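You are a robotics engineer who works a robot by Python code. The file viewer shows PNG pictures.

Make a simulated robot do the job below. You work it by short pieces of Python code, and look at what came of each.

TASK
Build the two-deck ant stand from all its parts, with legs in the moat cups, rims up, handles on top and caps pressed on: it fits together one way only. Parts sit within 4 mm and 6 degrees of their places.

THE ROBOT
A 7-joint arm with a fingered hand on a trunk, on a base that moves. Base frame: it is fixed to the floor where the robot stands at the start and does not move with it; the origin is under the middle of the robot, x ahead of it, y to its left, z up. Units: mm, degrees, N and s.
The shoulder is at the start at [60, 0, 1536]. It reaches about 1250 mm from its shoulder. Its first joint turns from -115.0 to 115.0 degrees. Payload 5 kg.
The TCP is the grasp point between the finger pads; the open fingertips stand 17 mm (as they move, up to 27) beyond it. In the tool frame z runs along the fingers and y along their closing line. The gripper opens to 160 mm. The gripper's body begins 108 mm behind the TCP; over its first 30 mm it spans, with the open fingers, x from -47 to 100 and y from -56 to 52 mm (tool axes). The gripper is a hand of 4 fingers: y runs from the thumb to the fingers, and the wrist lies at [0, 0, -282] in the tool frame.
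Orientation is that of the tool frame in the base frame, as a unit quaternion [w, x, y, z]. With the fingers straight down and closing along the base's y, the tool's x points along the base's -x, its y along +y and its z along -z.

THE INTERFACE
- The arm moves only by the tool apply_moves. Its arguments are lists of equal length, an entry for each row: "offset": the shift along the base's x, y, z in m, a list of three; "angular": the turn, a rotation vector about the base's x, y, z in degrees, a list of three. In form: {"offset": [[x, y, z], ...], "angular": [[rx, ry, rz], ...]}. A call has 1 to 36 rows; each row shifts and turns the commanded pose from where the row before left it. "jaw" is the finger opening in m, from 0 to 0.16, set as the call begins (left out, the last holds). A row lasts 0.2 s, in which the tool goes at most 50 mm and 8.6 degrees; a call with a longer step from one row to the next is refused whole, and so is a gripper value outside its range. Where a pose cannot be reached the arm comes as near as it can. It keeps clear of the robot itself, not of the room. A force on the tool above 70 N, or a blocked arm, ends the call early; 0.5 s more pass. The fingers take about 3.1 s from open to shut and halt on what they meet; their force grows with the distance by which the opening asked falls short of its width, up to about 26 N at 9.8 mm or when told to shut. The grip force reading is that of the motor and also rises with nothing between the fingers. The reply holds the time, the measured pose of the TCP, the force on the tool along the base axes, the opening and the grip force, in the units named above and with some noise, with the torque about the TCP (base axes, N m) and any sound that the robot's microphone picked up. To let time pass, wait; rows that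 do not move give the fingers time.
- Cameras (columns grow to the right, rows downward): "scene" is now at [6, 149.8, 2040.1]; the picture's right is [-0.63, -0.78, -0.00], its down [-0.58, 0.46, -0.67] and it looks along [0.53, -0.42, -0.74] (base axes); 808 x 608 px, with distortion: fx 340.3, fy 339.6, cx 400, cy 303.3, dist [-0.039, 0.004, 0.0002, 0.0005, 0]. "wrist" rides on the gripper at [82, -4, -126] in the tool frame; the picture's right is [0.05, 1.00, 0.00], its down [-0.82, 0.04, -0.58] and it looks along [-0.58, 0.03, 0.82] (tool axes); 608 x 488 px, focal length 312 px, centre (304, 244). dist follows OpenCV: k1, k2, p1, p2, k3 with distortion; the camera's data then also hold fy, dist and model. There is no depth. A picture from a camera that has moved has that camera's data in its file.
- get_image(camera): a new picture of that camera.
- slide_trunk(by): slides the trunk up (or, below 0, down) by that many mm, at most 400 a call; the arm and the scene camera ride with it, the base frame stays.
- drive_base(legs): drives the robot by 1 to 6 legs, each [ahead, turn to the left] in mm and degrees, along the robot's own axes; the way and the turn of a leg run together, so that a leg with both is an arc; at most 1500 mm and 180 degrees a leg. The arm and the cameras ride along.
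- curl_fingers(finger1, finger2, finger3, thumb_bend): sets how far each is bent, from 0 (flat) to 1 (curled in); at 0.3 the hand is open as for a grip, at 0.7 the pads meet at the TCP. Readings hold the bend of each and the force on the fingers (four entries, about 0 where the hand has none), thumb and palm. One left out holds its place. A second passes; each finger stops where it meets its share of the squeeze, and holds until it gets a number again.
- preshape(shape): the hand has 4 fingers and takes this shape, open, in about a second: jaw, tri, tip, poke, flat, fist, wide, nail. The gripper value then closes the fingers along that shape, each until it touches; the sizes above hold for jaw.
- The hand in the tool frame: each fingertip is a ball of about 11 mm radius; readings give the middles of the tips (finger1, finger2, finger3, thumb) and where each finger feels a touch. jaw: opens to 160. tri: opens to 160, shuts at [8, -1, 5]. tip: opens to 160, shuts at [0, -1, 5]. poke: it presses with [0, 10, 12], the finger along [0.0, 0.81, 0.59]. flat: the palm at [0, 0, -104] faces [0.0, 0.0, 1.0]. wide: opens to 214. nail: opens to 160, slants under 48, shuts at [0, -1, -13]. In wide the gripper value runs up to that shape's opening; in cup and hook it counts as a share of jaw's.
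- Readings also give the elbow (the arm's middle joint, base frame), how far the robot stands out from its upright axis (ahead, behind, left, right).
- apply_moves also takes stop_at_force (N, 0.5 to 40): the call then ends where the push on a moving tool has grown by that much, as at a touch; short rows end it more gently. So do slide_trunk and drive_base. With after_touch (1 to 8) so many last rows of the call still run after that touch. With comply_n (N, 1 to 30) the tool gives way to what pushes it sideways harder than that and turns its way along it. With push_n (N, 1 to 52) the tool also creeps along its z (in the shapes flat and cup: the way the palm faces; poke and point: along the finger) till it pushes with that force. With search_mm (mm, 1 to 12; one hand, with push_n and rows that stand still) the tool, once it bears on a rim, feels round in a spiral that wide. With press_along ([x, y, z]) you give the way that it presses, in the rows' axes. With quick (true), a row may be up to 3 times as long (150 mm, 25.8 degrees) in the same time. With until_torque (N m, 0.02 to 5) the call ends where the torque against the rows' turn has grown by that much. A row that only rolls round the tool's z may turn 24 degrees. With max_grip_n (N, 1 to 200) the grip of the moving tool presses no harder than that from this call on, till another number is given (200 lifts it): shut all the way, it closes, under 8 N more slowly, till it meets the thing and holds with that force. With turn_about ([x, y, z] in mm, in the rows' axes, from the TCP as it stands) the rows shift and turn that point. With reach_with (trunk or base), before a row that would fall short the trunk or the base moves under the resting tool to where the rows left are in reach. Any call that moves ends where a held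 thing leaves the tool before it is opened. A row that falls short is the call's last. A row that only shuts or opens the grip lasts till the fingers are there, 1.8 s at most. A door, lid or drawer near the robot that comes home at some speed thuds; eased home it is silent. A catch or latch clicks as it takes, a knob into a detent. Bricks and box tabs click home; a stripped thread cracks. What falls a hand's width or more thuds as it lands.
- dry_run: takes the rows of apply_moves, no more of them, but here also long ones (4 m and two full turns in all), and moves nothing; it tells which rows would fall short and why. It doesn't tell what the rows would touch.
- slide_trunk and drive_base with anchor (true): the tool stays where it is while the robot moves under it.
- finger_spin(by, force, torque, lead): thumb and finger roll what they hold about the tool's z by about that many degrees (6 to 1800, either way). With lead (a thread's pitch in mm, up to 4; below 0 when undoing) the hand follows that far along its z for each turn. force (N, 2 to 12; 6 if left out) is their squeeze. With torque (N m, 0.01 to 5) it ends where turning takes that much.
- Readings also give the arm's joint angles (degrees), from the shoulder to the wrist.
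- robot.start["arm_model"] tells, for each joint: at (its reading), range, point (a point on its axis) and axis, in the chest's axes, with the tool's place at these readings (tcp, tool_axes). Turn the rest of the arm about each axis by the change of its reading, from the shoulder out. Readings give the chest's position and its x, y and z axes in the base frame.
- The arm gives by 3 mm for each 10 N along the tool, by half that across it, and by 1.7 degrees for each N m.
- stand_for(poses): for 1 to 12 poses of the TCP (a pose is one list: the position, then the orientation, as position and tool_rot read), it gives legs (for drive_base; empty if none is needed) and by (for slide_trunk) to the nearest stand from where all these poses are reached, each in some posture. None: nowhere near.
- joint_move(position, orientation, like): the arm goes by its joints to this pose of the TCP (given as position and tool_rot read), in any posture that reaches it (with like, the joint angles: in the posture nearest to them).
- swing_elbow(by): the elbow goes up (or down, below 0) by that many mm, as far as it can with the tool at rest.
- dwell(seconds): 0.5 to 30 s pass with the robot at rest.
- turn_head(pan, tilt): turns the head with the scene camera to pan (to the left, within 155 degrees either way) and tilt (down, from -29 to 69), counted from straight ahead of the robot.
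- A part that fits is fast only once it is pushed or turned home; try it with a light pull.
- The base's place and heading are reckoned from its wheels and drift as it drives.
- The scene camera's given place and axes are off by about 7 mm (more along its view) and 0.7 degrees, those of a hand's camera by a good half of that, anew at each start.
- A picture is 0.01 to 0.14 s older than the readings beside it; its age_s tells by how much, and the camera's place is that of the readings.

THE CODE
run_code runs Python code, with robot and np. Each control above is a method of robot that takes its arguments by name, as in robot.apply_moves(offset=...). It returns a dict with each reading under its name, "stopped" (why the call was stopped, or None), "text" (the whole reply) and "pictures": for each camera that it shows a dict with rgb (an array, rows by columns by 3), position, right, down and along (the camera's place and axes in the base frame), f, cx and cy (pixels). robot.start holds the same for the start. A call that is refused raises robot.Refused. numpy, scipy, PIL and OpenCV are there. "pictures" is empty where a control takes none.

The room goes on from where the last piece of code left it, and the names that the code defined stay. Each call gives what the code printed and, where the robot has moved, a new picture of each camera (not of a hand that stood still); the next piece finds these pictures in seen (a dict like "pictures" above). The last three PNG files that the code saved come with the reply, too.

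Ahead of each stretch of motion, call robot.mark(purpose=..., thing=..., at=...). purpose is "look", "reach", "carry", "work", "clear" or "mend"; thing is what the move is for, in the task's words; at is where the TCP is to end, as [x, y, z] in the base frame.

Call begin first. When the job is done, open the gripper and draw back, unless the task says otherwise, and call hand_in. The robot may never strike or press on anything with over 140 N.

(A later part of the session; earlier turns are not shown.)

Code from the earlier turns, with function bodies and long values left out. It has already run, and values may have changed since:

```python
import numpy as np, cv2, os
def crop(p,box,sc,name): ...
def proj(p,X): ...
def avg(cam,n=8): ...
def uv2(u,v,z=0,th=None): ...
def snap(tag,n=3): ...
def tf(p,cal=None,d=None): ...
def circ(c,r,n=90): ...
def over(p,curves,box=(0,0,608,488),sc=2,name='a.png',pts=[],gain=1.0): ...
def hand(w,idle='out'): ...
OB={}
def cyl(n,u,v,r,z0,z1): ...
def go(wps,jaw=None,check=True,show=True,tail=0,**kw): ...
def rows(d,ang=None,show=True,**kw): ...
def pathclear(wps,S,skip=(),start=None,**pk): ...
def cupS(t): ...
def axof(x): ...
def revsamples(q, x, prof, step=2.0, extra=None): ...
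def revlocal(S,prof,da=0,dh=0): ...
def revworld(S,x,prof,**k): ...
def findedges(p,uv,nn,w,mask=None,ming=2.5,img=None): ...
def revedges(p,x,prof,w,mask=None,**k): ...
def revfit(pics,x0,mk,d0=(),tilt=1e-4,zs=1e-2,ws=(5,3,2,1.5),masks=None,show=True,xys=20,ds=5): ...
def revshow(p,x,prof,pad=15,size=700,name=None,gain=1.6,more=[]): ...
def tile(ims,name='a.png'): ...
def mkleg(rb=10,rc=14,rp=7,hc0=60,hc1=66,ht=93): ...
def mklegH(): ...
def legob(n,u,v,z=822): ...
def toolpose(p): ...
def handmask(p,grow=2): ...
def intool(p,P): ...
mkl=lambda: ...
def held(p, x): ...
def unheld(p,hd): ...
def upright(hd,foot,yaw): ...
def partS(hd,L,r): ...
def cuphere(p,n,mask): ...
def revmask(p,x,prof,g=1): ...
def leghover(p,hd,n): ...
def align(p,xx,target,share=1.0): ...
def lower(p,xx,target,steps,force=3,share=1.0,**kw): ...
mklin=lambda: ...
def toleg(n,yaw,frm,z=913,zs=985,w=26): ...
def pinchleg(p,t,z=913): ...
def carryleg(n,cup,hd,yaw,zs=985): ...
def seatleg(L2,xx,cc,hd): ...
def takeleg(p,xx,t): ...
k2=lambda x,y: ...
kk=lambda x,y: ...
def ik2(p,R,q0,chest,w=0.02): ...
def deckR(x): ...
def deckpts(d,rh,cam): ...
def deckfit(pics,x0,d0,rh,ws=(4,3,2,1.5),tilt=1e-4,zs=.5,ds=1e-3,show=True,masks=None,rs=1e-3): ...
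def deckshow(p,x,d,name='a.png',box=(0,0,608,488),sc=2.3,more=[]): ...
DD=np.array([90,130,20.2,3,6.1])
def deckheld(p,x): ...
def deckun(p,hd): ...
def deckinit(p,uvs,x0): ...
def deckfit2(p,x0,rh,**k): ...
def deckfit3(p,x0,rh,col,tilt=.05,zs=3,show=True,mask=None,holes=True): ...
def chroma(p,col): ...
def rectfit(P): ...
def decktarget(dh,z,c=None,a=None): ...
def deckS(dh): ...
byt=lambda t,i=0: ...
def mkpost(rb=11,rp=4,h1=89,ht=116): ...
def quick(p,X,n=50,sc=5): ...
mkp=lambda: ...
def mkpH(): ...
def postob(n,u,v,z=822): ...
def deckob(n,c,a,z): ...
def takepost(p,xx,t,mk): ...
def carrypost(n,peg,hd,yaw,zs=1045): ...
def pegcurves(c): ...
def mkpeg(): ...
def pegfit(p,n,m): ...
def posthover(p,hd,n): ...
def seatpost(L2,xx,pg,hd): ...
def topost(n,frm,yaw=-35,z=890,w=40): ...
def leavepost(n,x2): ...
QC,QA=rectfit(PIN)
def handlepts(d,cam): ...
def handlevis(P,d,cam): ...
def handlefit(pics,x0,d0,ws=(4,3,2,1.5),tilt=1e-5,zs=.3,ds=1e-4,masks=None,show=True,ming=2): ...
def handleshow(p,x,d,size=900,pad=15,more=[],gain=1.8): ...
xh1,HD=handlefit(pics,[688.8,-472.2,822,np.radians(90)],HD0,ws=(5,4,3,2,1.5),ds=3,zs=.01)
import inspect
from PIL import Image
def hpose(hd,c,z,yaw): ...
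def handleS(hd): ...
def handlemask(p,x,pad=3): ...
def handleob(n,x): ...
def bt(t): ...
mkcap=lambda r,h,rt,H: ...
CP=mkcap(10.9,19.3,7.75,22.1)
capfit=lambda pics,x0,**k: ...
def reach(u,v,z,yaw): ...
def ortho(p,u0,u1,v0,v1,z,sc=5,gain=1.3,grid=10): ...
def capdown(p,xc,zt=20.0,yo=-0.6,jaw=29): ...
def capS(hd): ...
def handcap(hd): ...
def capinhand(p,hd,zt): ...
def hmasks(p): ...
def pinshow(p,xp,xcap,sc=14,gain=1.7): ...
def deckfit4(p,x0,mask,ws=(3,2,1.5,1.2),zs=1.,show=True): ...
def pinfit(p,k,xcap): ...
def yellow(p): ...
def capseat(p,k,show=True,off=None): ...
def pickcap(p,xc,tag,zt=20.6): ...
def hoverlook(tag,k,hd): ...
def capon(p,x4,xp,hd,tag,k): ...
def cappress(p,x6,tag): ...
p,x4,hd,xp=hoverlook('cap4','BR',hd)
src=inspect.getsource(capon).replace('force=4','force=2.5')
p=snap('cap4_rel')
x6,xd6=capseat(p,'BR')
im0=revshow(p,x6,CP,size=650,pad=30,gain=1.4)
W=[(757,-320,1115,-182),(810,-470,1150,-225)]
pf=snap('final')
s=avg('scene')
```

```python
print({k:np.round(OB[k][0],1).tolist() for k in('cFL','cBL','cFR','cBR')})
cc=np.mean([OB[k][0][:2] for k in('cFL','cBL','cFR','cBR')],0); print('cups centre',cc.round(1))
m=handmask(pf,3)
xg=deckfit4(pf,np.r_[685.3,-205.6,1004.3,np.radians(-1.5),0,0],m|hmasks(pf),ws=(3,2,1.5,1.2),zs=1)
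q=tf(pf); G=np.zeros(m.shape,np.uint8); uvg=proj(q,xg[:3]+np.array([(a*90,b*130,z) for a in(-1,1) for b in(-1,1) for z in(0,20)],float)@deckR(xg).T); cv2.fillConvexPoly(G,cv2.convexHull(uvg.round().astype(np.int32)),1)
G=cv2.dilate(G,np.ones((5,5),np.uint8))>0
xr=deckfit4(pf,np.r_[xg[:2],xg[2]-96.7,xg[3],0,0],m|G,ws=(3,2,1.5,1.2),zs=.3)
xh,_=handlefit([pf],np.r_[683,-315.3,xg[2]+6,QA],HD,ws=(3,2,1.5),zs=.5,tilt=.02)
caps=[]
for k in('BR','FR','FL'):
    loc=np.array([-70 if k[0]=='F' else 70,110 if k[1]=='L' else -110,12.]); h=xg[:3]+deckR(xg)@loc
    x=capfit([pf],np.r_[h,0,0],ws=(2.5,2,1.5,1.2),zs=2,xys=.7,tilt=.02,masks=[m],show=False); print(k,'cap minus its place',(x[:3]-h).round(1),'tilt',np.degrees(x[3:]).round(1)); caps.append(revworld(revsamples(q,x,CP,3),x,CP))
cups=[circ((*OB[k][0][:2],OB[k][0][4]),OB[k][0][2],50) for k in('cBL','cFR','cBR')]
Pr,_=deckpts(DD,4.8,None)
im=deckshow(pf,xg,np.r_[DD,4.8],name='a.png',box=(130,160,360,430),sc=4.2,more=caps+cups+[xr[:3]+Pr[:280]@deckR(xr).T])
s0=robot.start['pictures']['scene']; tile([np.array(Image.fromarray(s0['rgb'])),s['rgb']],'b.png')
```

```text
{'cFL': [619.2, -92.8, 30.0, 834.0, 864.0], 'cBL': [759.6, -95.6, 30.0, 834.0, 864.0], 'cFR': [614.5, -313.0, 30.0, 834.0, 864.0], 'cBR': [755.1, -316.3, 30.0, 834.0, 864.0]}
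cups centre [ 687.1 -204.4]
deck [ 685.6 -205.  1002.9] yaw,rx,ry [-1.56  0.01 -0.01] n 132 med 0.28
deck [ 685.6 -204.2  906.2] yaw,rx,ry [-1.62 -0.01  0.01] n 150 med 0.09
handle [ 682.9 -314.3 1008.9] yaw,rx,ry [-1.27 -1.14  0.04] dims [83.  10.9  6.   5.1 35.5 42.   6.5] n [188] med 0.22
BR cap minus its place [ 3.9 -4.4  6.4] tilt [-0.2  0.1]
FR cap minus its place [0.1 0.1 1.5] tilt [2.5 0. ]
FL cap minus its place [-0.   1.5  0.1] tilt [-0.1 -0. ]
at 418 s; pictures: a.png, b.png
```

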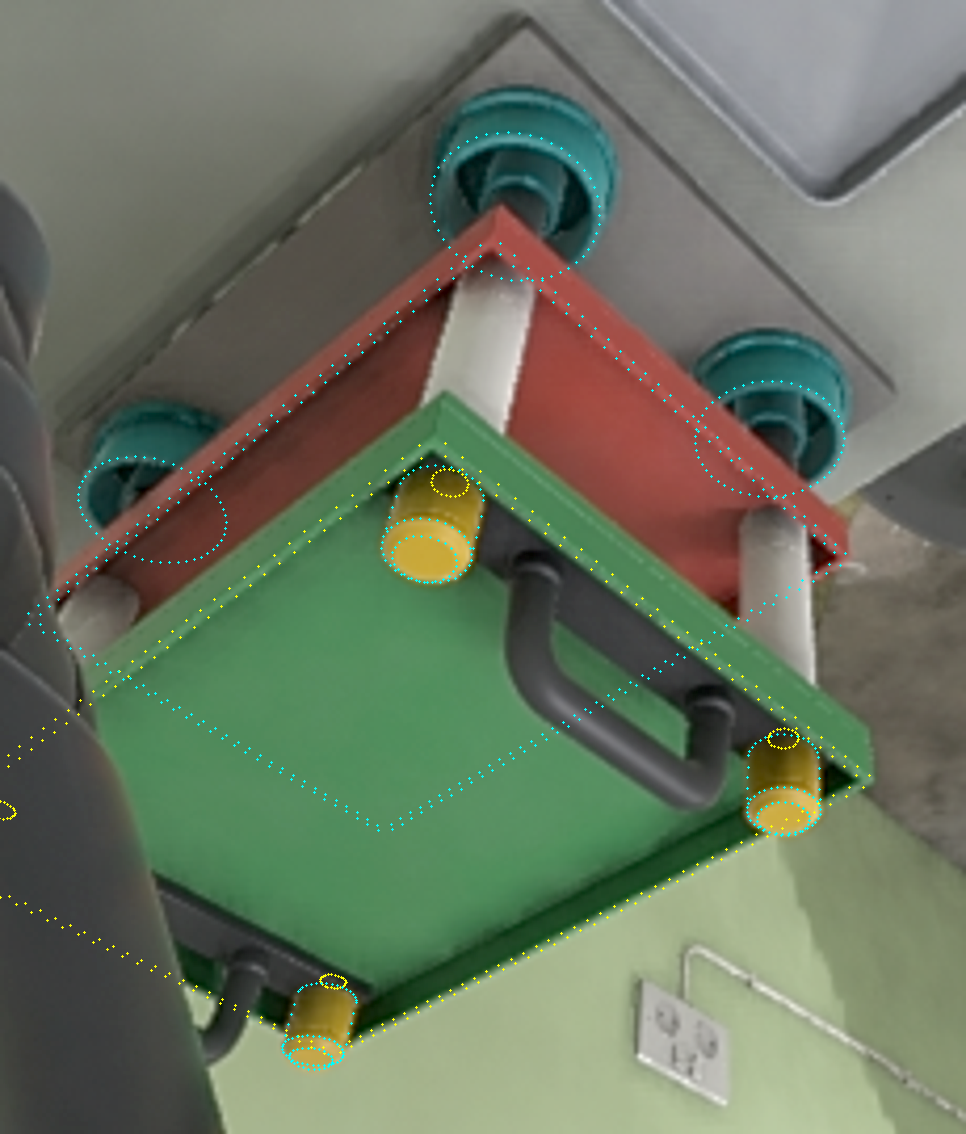

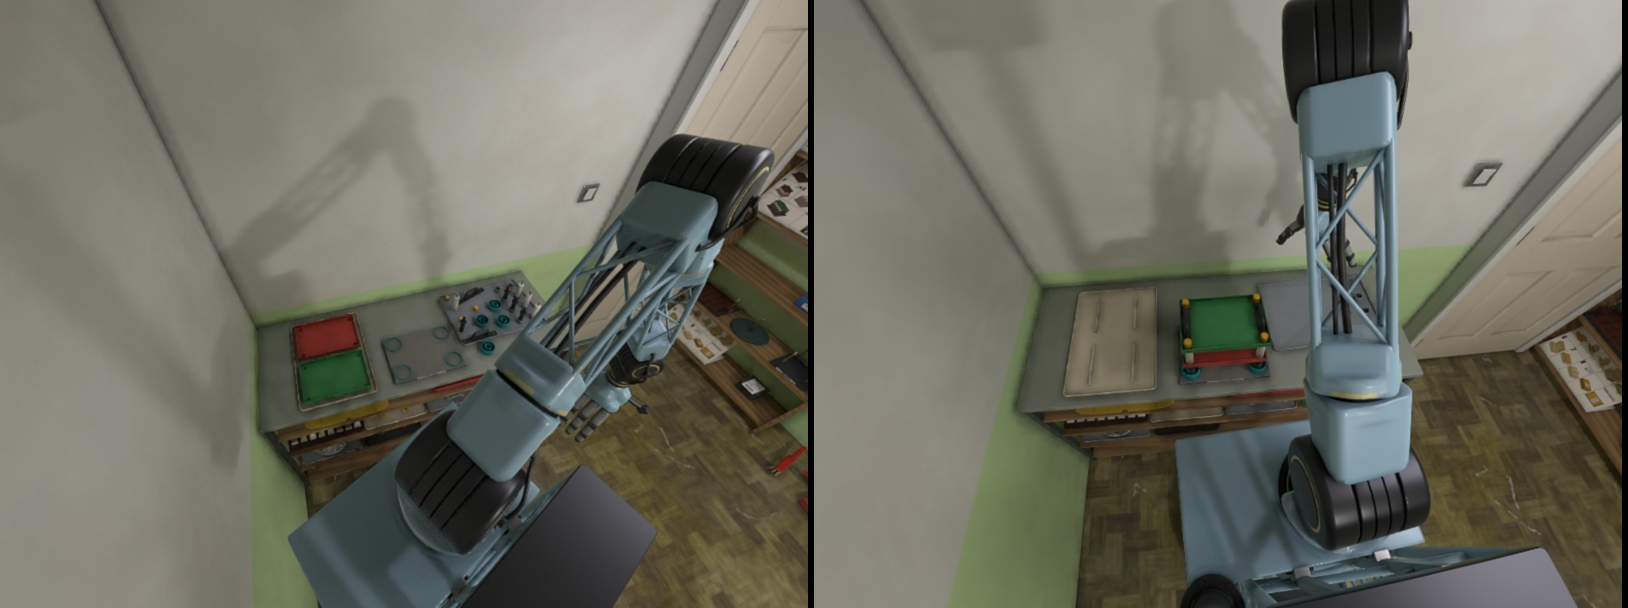

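```python
def rimmask(p,xd):
    q=tf(p); M=np.zeros(p['rgb'].shape[:2],np.uint8)
    for a0,a1,b0,b1 in((87,90,-130,130),(-90,90,-130,-127)):
        uv=proj(q,xd[:3]+np.array([(a,b,z) for a in(a0,a1) for b in(b0,b1) for z in(0,20.2)],float)@deckR(xd).T); cv2.fillConvexPoly(M,cv2.convexHull(uv.round().astype(np.int32)),1)
    return cv2.dilate(M,np.ones((5,5),np.uint8))>0
ims=[]
pB=bt('cap4_hover'); xgB=deckfit4(pB,np.r_[685.3,-205.6,1004.3,np.radians(-1.5),0,0],handmask(pB,3)|hmasks(pB))
for pp,xd_,k in((pf,xg,'BR'),(pB,xgB,'BL'),(pB,xgB,'FR')):
    loc=np.array([-70 if k[0]=='F' else 70,110 if k[1]=='L' else -110,12.]); h=xd_[:3]+deckR(xd_)@loc+[.7,.8,0]
    mm=handmask(pp,3)|(rimmask(pp,xd_) if k=='BR' else False)
    x=capfit([pp],np.r_[h,0,0],ws=(2.5,2,1.5,1.2),zs=5,xys=.05,tilt=.005,masks=[mm]); print(k,'cap minus its place',(x[:3]-h).round(1)); ims.append(revshow(pp,x,CP,size=480,pad=14,gain=1.3))
tile(ims)
```

```text
deck [ 686.1 -205.9 1003.4] yaw,rx,ry [-1.48  0.03 -0.01] n 142 med 0.16
fit [ 753.3 -316.1 1015.6] tilt [ 0.5 -0. ] dims [] n [102] med 0.11
BR cap minus its place [-0.  -0.   0.7]
Traceback (most recent call last):
  File "code162", line 11, in <module>
    x=capfit([pp],np.r_[h,0,0],ws=(2.5,2,1.5,1.2),zs=5,xys=.05,tilt=.005,masks=[mm]); print(k,'cap minus its place',(x[:3]-h).round(1)); ims.append(revshow(pp,x,CP,size=480,pad=14,gain=1.3))
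  File "code124", line 2, in <lambda>
    capfit=lambda pics,x0,**k: revfit(pics,x0,lambda:CP,(),**k)[0]
                               ~~~~~~^^^^^^^^^^^^^^^^^^^^^^^^^^
  File "code38", line 48, in revfit
    o=least_squares(f,np.r_[x,d],loss='cauchy',f_scale=w/5,x_scale='jac'); x=o.x[:5]; d=o.x[5:]
  File "code38", line 47, in f
    pr=mk(*y[5:]); return np.r_[np.concatenate([((proj(q,revworld(S,y[:5],pr))-e)*nn).sum(1)*g for q,S,e,nn,g in E if len(S)]),(y[:2]-xp[:2])/xys,(y[2]-xp[2])/zs,(y[3:5]-xp[3:5])/tilt,(y[5:]-dp)/ds]
                                ~~~~~~~~~~~~~~^^^^^^^^^^^^^^^^^^^^^^^^^^^^^^^^^^^^^^^^^^^^^^^^^^^^^^^^^^^^^^^^^^^^^^^^^^^^^^^^
ValueError: need at least one array to concatenate
at 418 s; pictures: none, as the robot has not moved
```

```python
for pp,xd_,k in((pB,xgB,'BL'),):
    loc=np.array([-70 if k[0]=='F' else 70,110 if k[1]=='L' else -110,12.]); h=xd_[:3]+deckR(xd_)@loc+[.7,.8,0]
    x=capfit([pp],np.r_[h,0,0],ws=(3,2,1.5,1.2),zs=5,xys=.05,tilt=.005); print(k,'cap minus its place',(x[:3]-h).round(1)); ims.append(revshow(pp,x,CP,size=480,pad=14,gain=1.3))
tile(ims)
```

```text
Traceback (most recent call last):
  File "code163", line 3, in <module>
    x=capfit([pp],np.r_[h,0,0],ws=(3,2,1.5,1.2),zs=5,xys=.05,tilt=.005); print(k,'cap minus its place',(x[:3]-h).round(1)); ims.append(revshow(pp,x,CP,size=480,pad=14,gain=1.3))
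  File "code124", line 2, in <lambda>
    capfit=lambda pics,x0,**k: revfit(pics,x0,lambda:CP,(),**k)[0]
                               ~~~~~~^^^^^^^^^^^^^^^^^^^^^^^^^^
  File "code38", line 48, in revfit
    o=least_squares(f,np.r_[x,d],loss='cauchy',f_scale=w/5,x_scale='jac'); x=o.x[:5]; d=o.x[5:]
  File "code38", line 47, in f
    pr=mk(*y[5:]); return np.r_[np.concatenate([((proj(q,revworld(S,y[:5],pr))-e)*nn).sum(1)*g for q,S,e,nn,g in E if len(S)]),(y[:2]-xp[:2])/xys,(y[2]-xp[2])/zs,(y[3:5]-xp[3:5])/tilt,(y[5:]-dp)/ds]
                                ~~~~~~~~~~~~~~^^^^^^^^^^^^^^^^^^^^^^^^^^^^^^^^^^^^^^^^^^^^^^^^^^^^^^^^^^^^^^^^^^^^^^^^^^^^^^^^
ValueError: need at least one array to concatenate
at 418 s; pictures: none, as the robot has not moved
```

```python
pp=bt('cap3_press'); xd_=deckfit4(pp,np.r_[685.3,-205.6,1004.3,np.radians(-1.5),0,0],handmask(pp,3)|hmasks(pp))
h=xd_[:3]+deckR(xd_)@np.array([70,110,12.])+[.7,1.2,0]
x=capfit([pp],np.r_[h,0,0],ws=(3,2,1.5,1.2),zs=5,xys=.1,tilt=.005,masks=[handmask(pp,1)]); print('BL cap minus its place',(x[:3]-h).round(1))
ims.append(revshow(pp,x,CP,size=480,pad=14,gain=1.3)); tile(ims)
```

```text
deck [ 685.7 -204.3 1004.2] yaw,rx,ry [-1.32 -0.01  0.01] n 72 med 0.22
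fit [ 758.9  -95.9 1017. ] tilt [-0.  0.] dims [] n [62] med 0.16
BL cap minus its place [-0.  -1.2  0.8]
at 418 s; pictures: a.png
```

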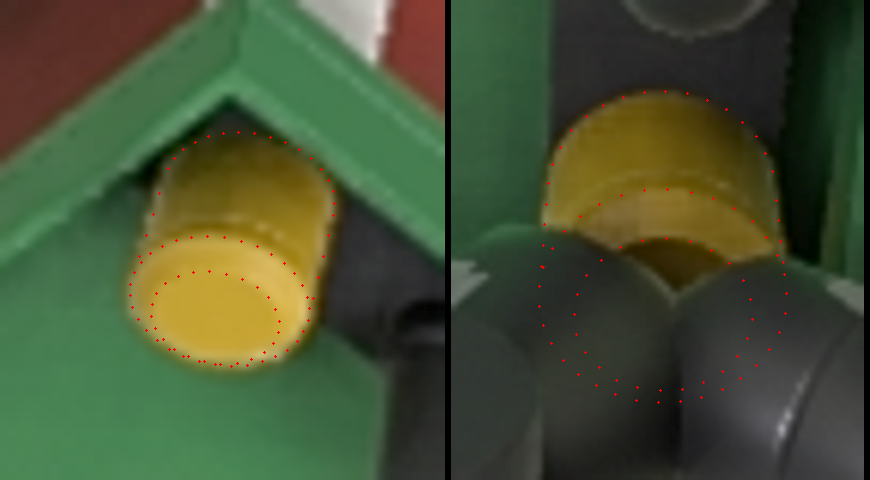

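Request:
hand_in()

```text
Handed in.
```

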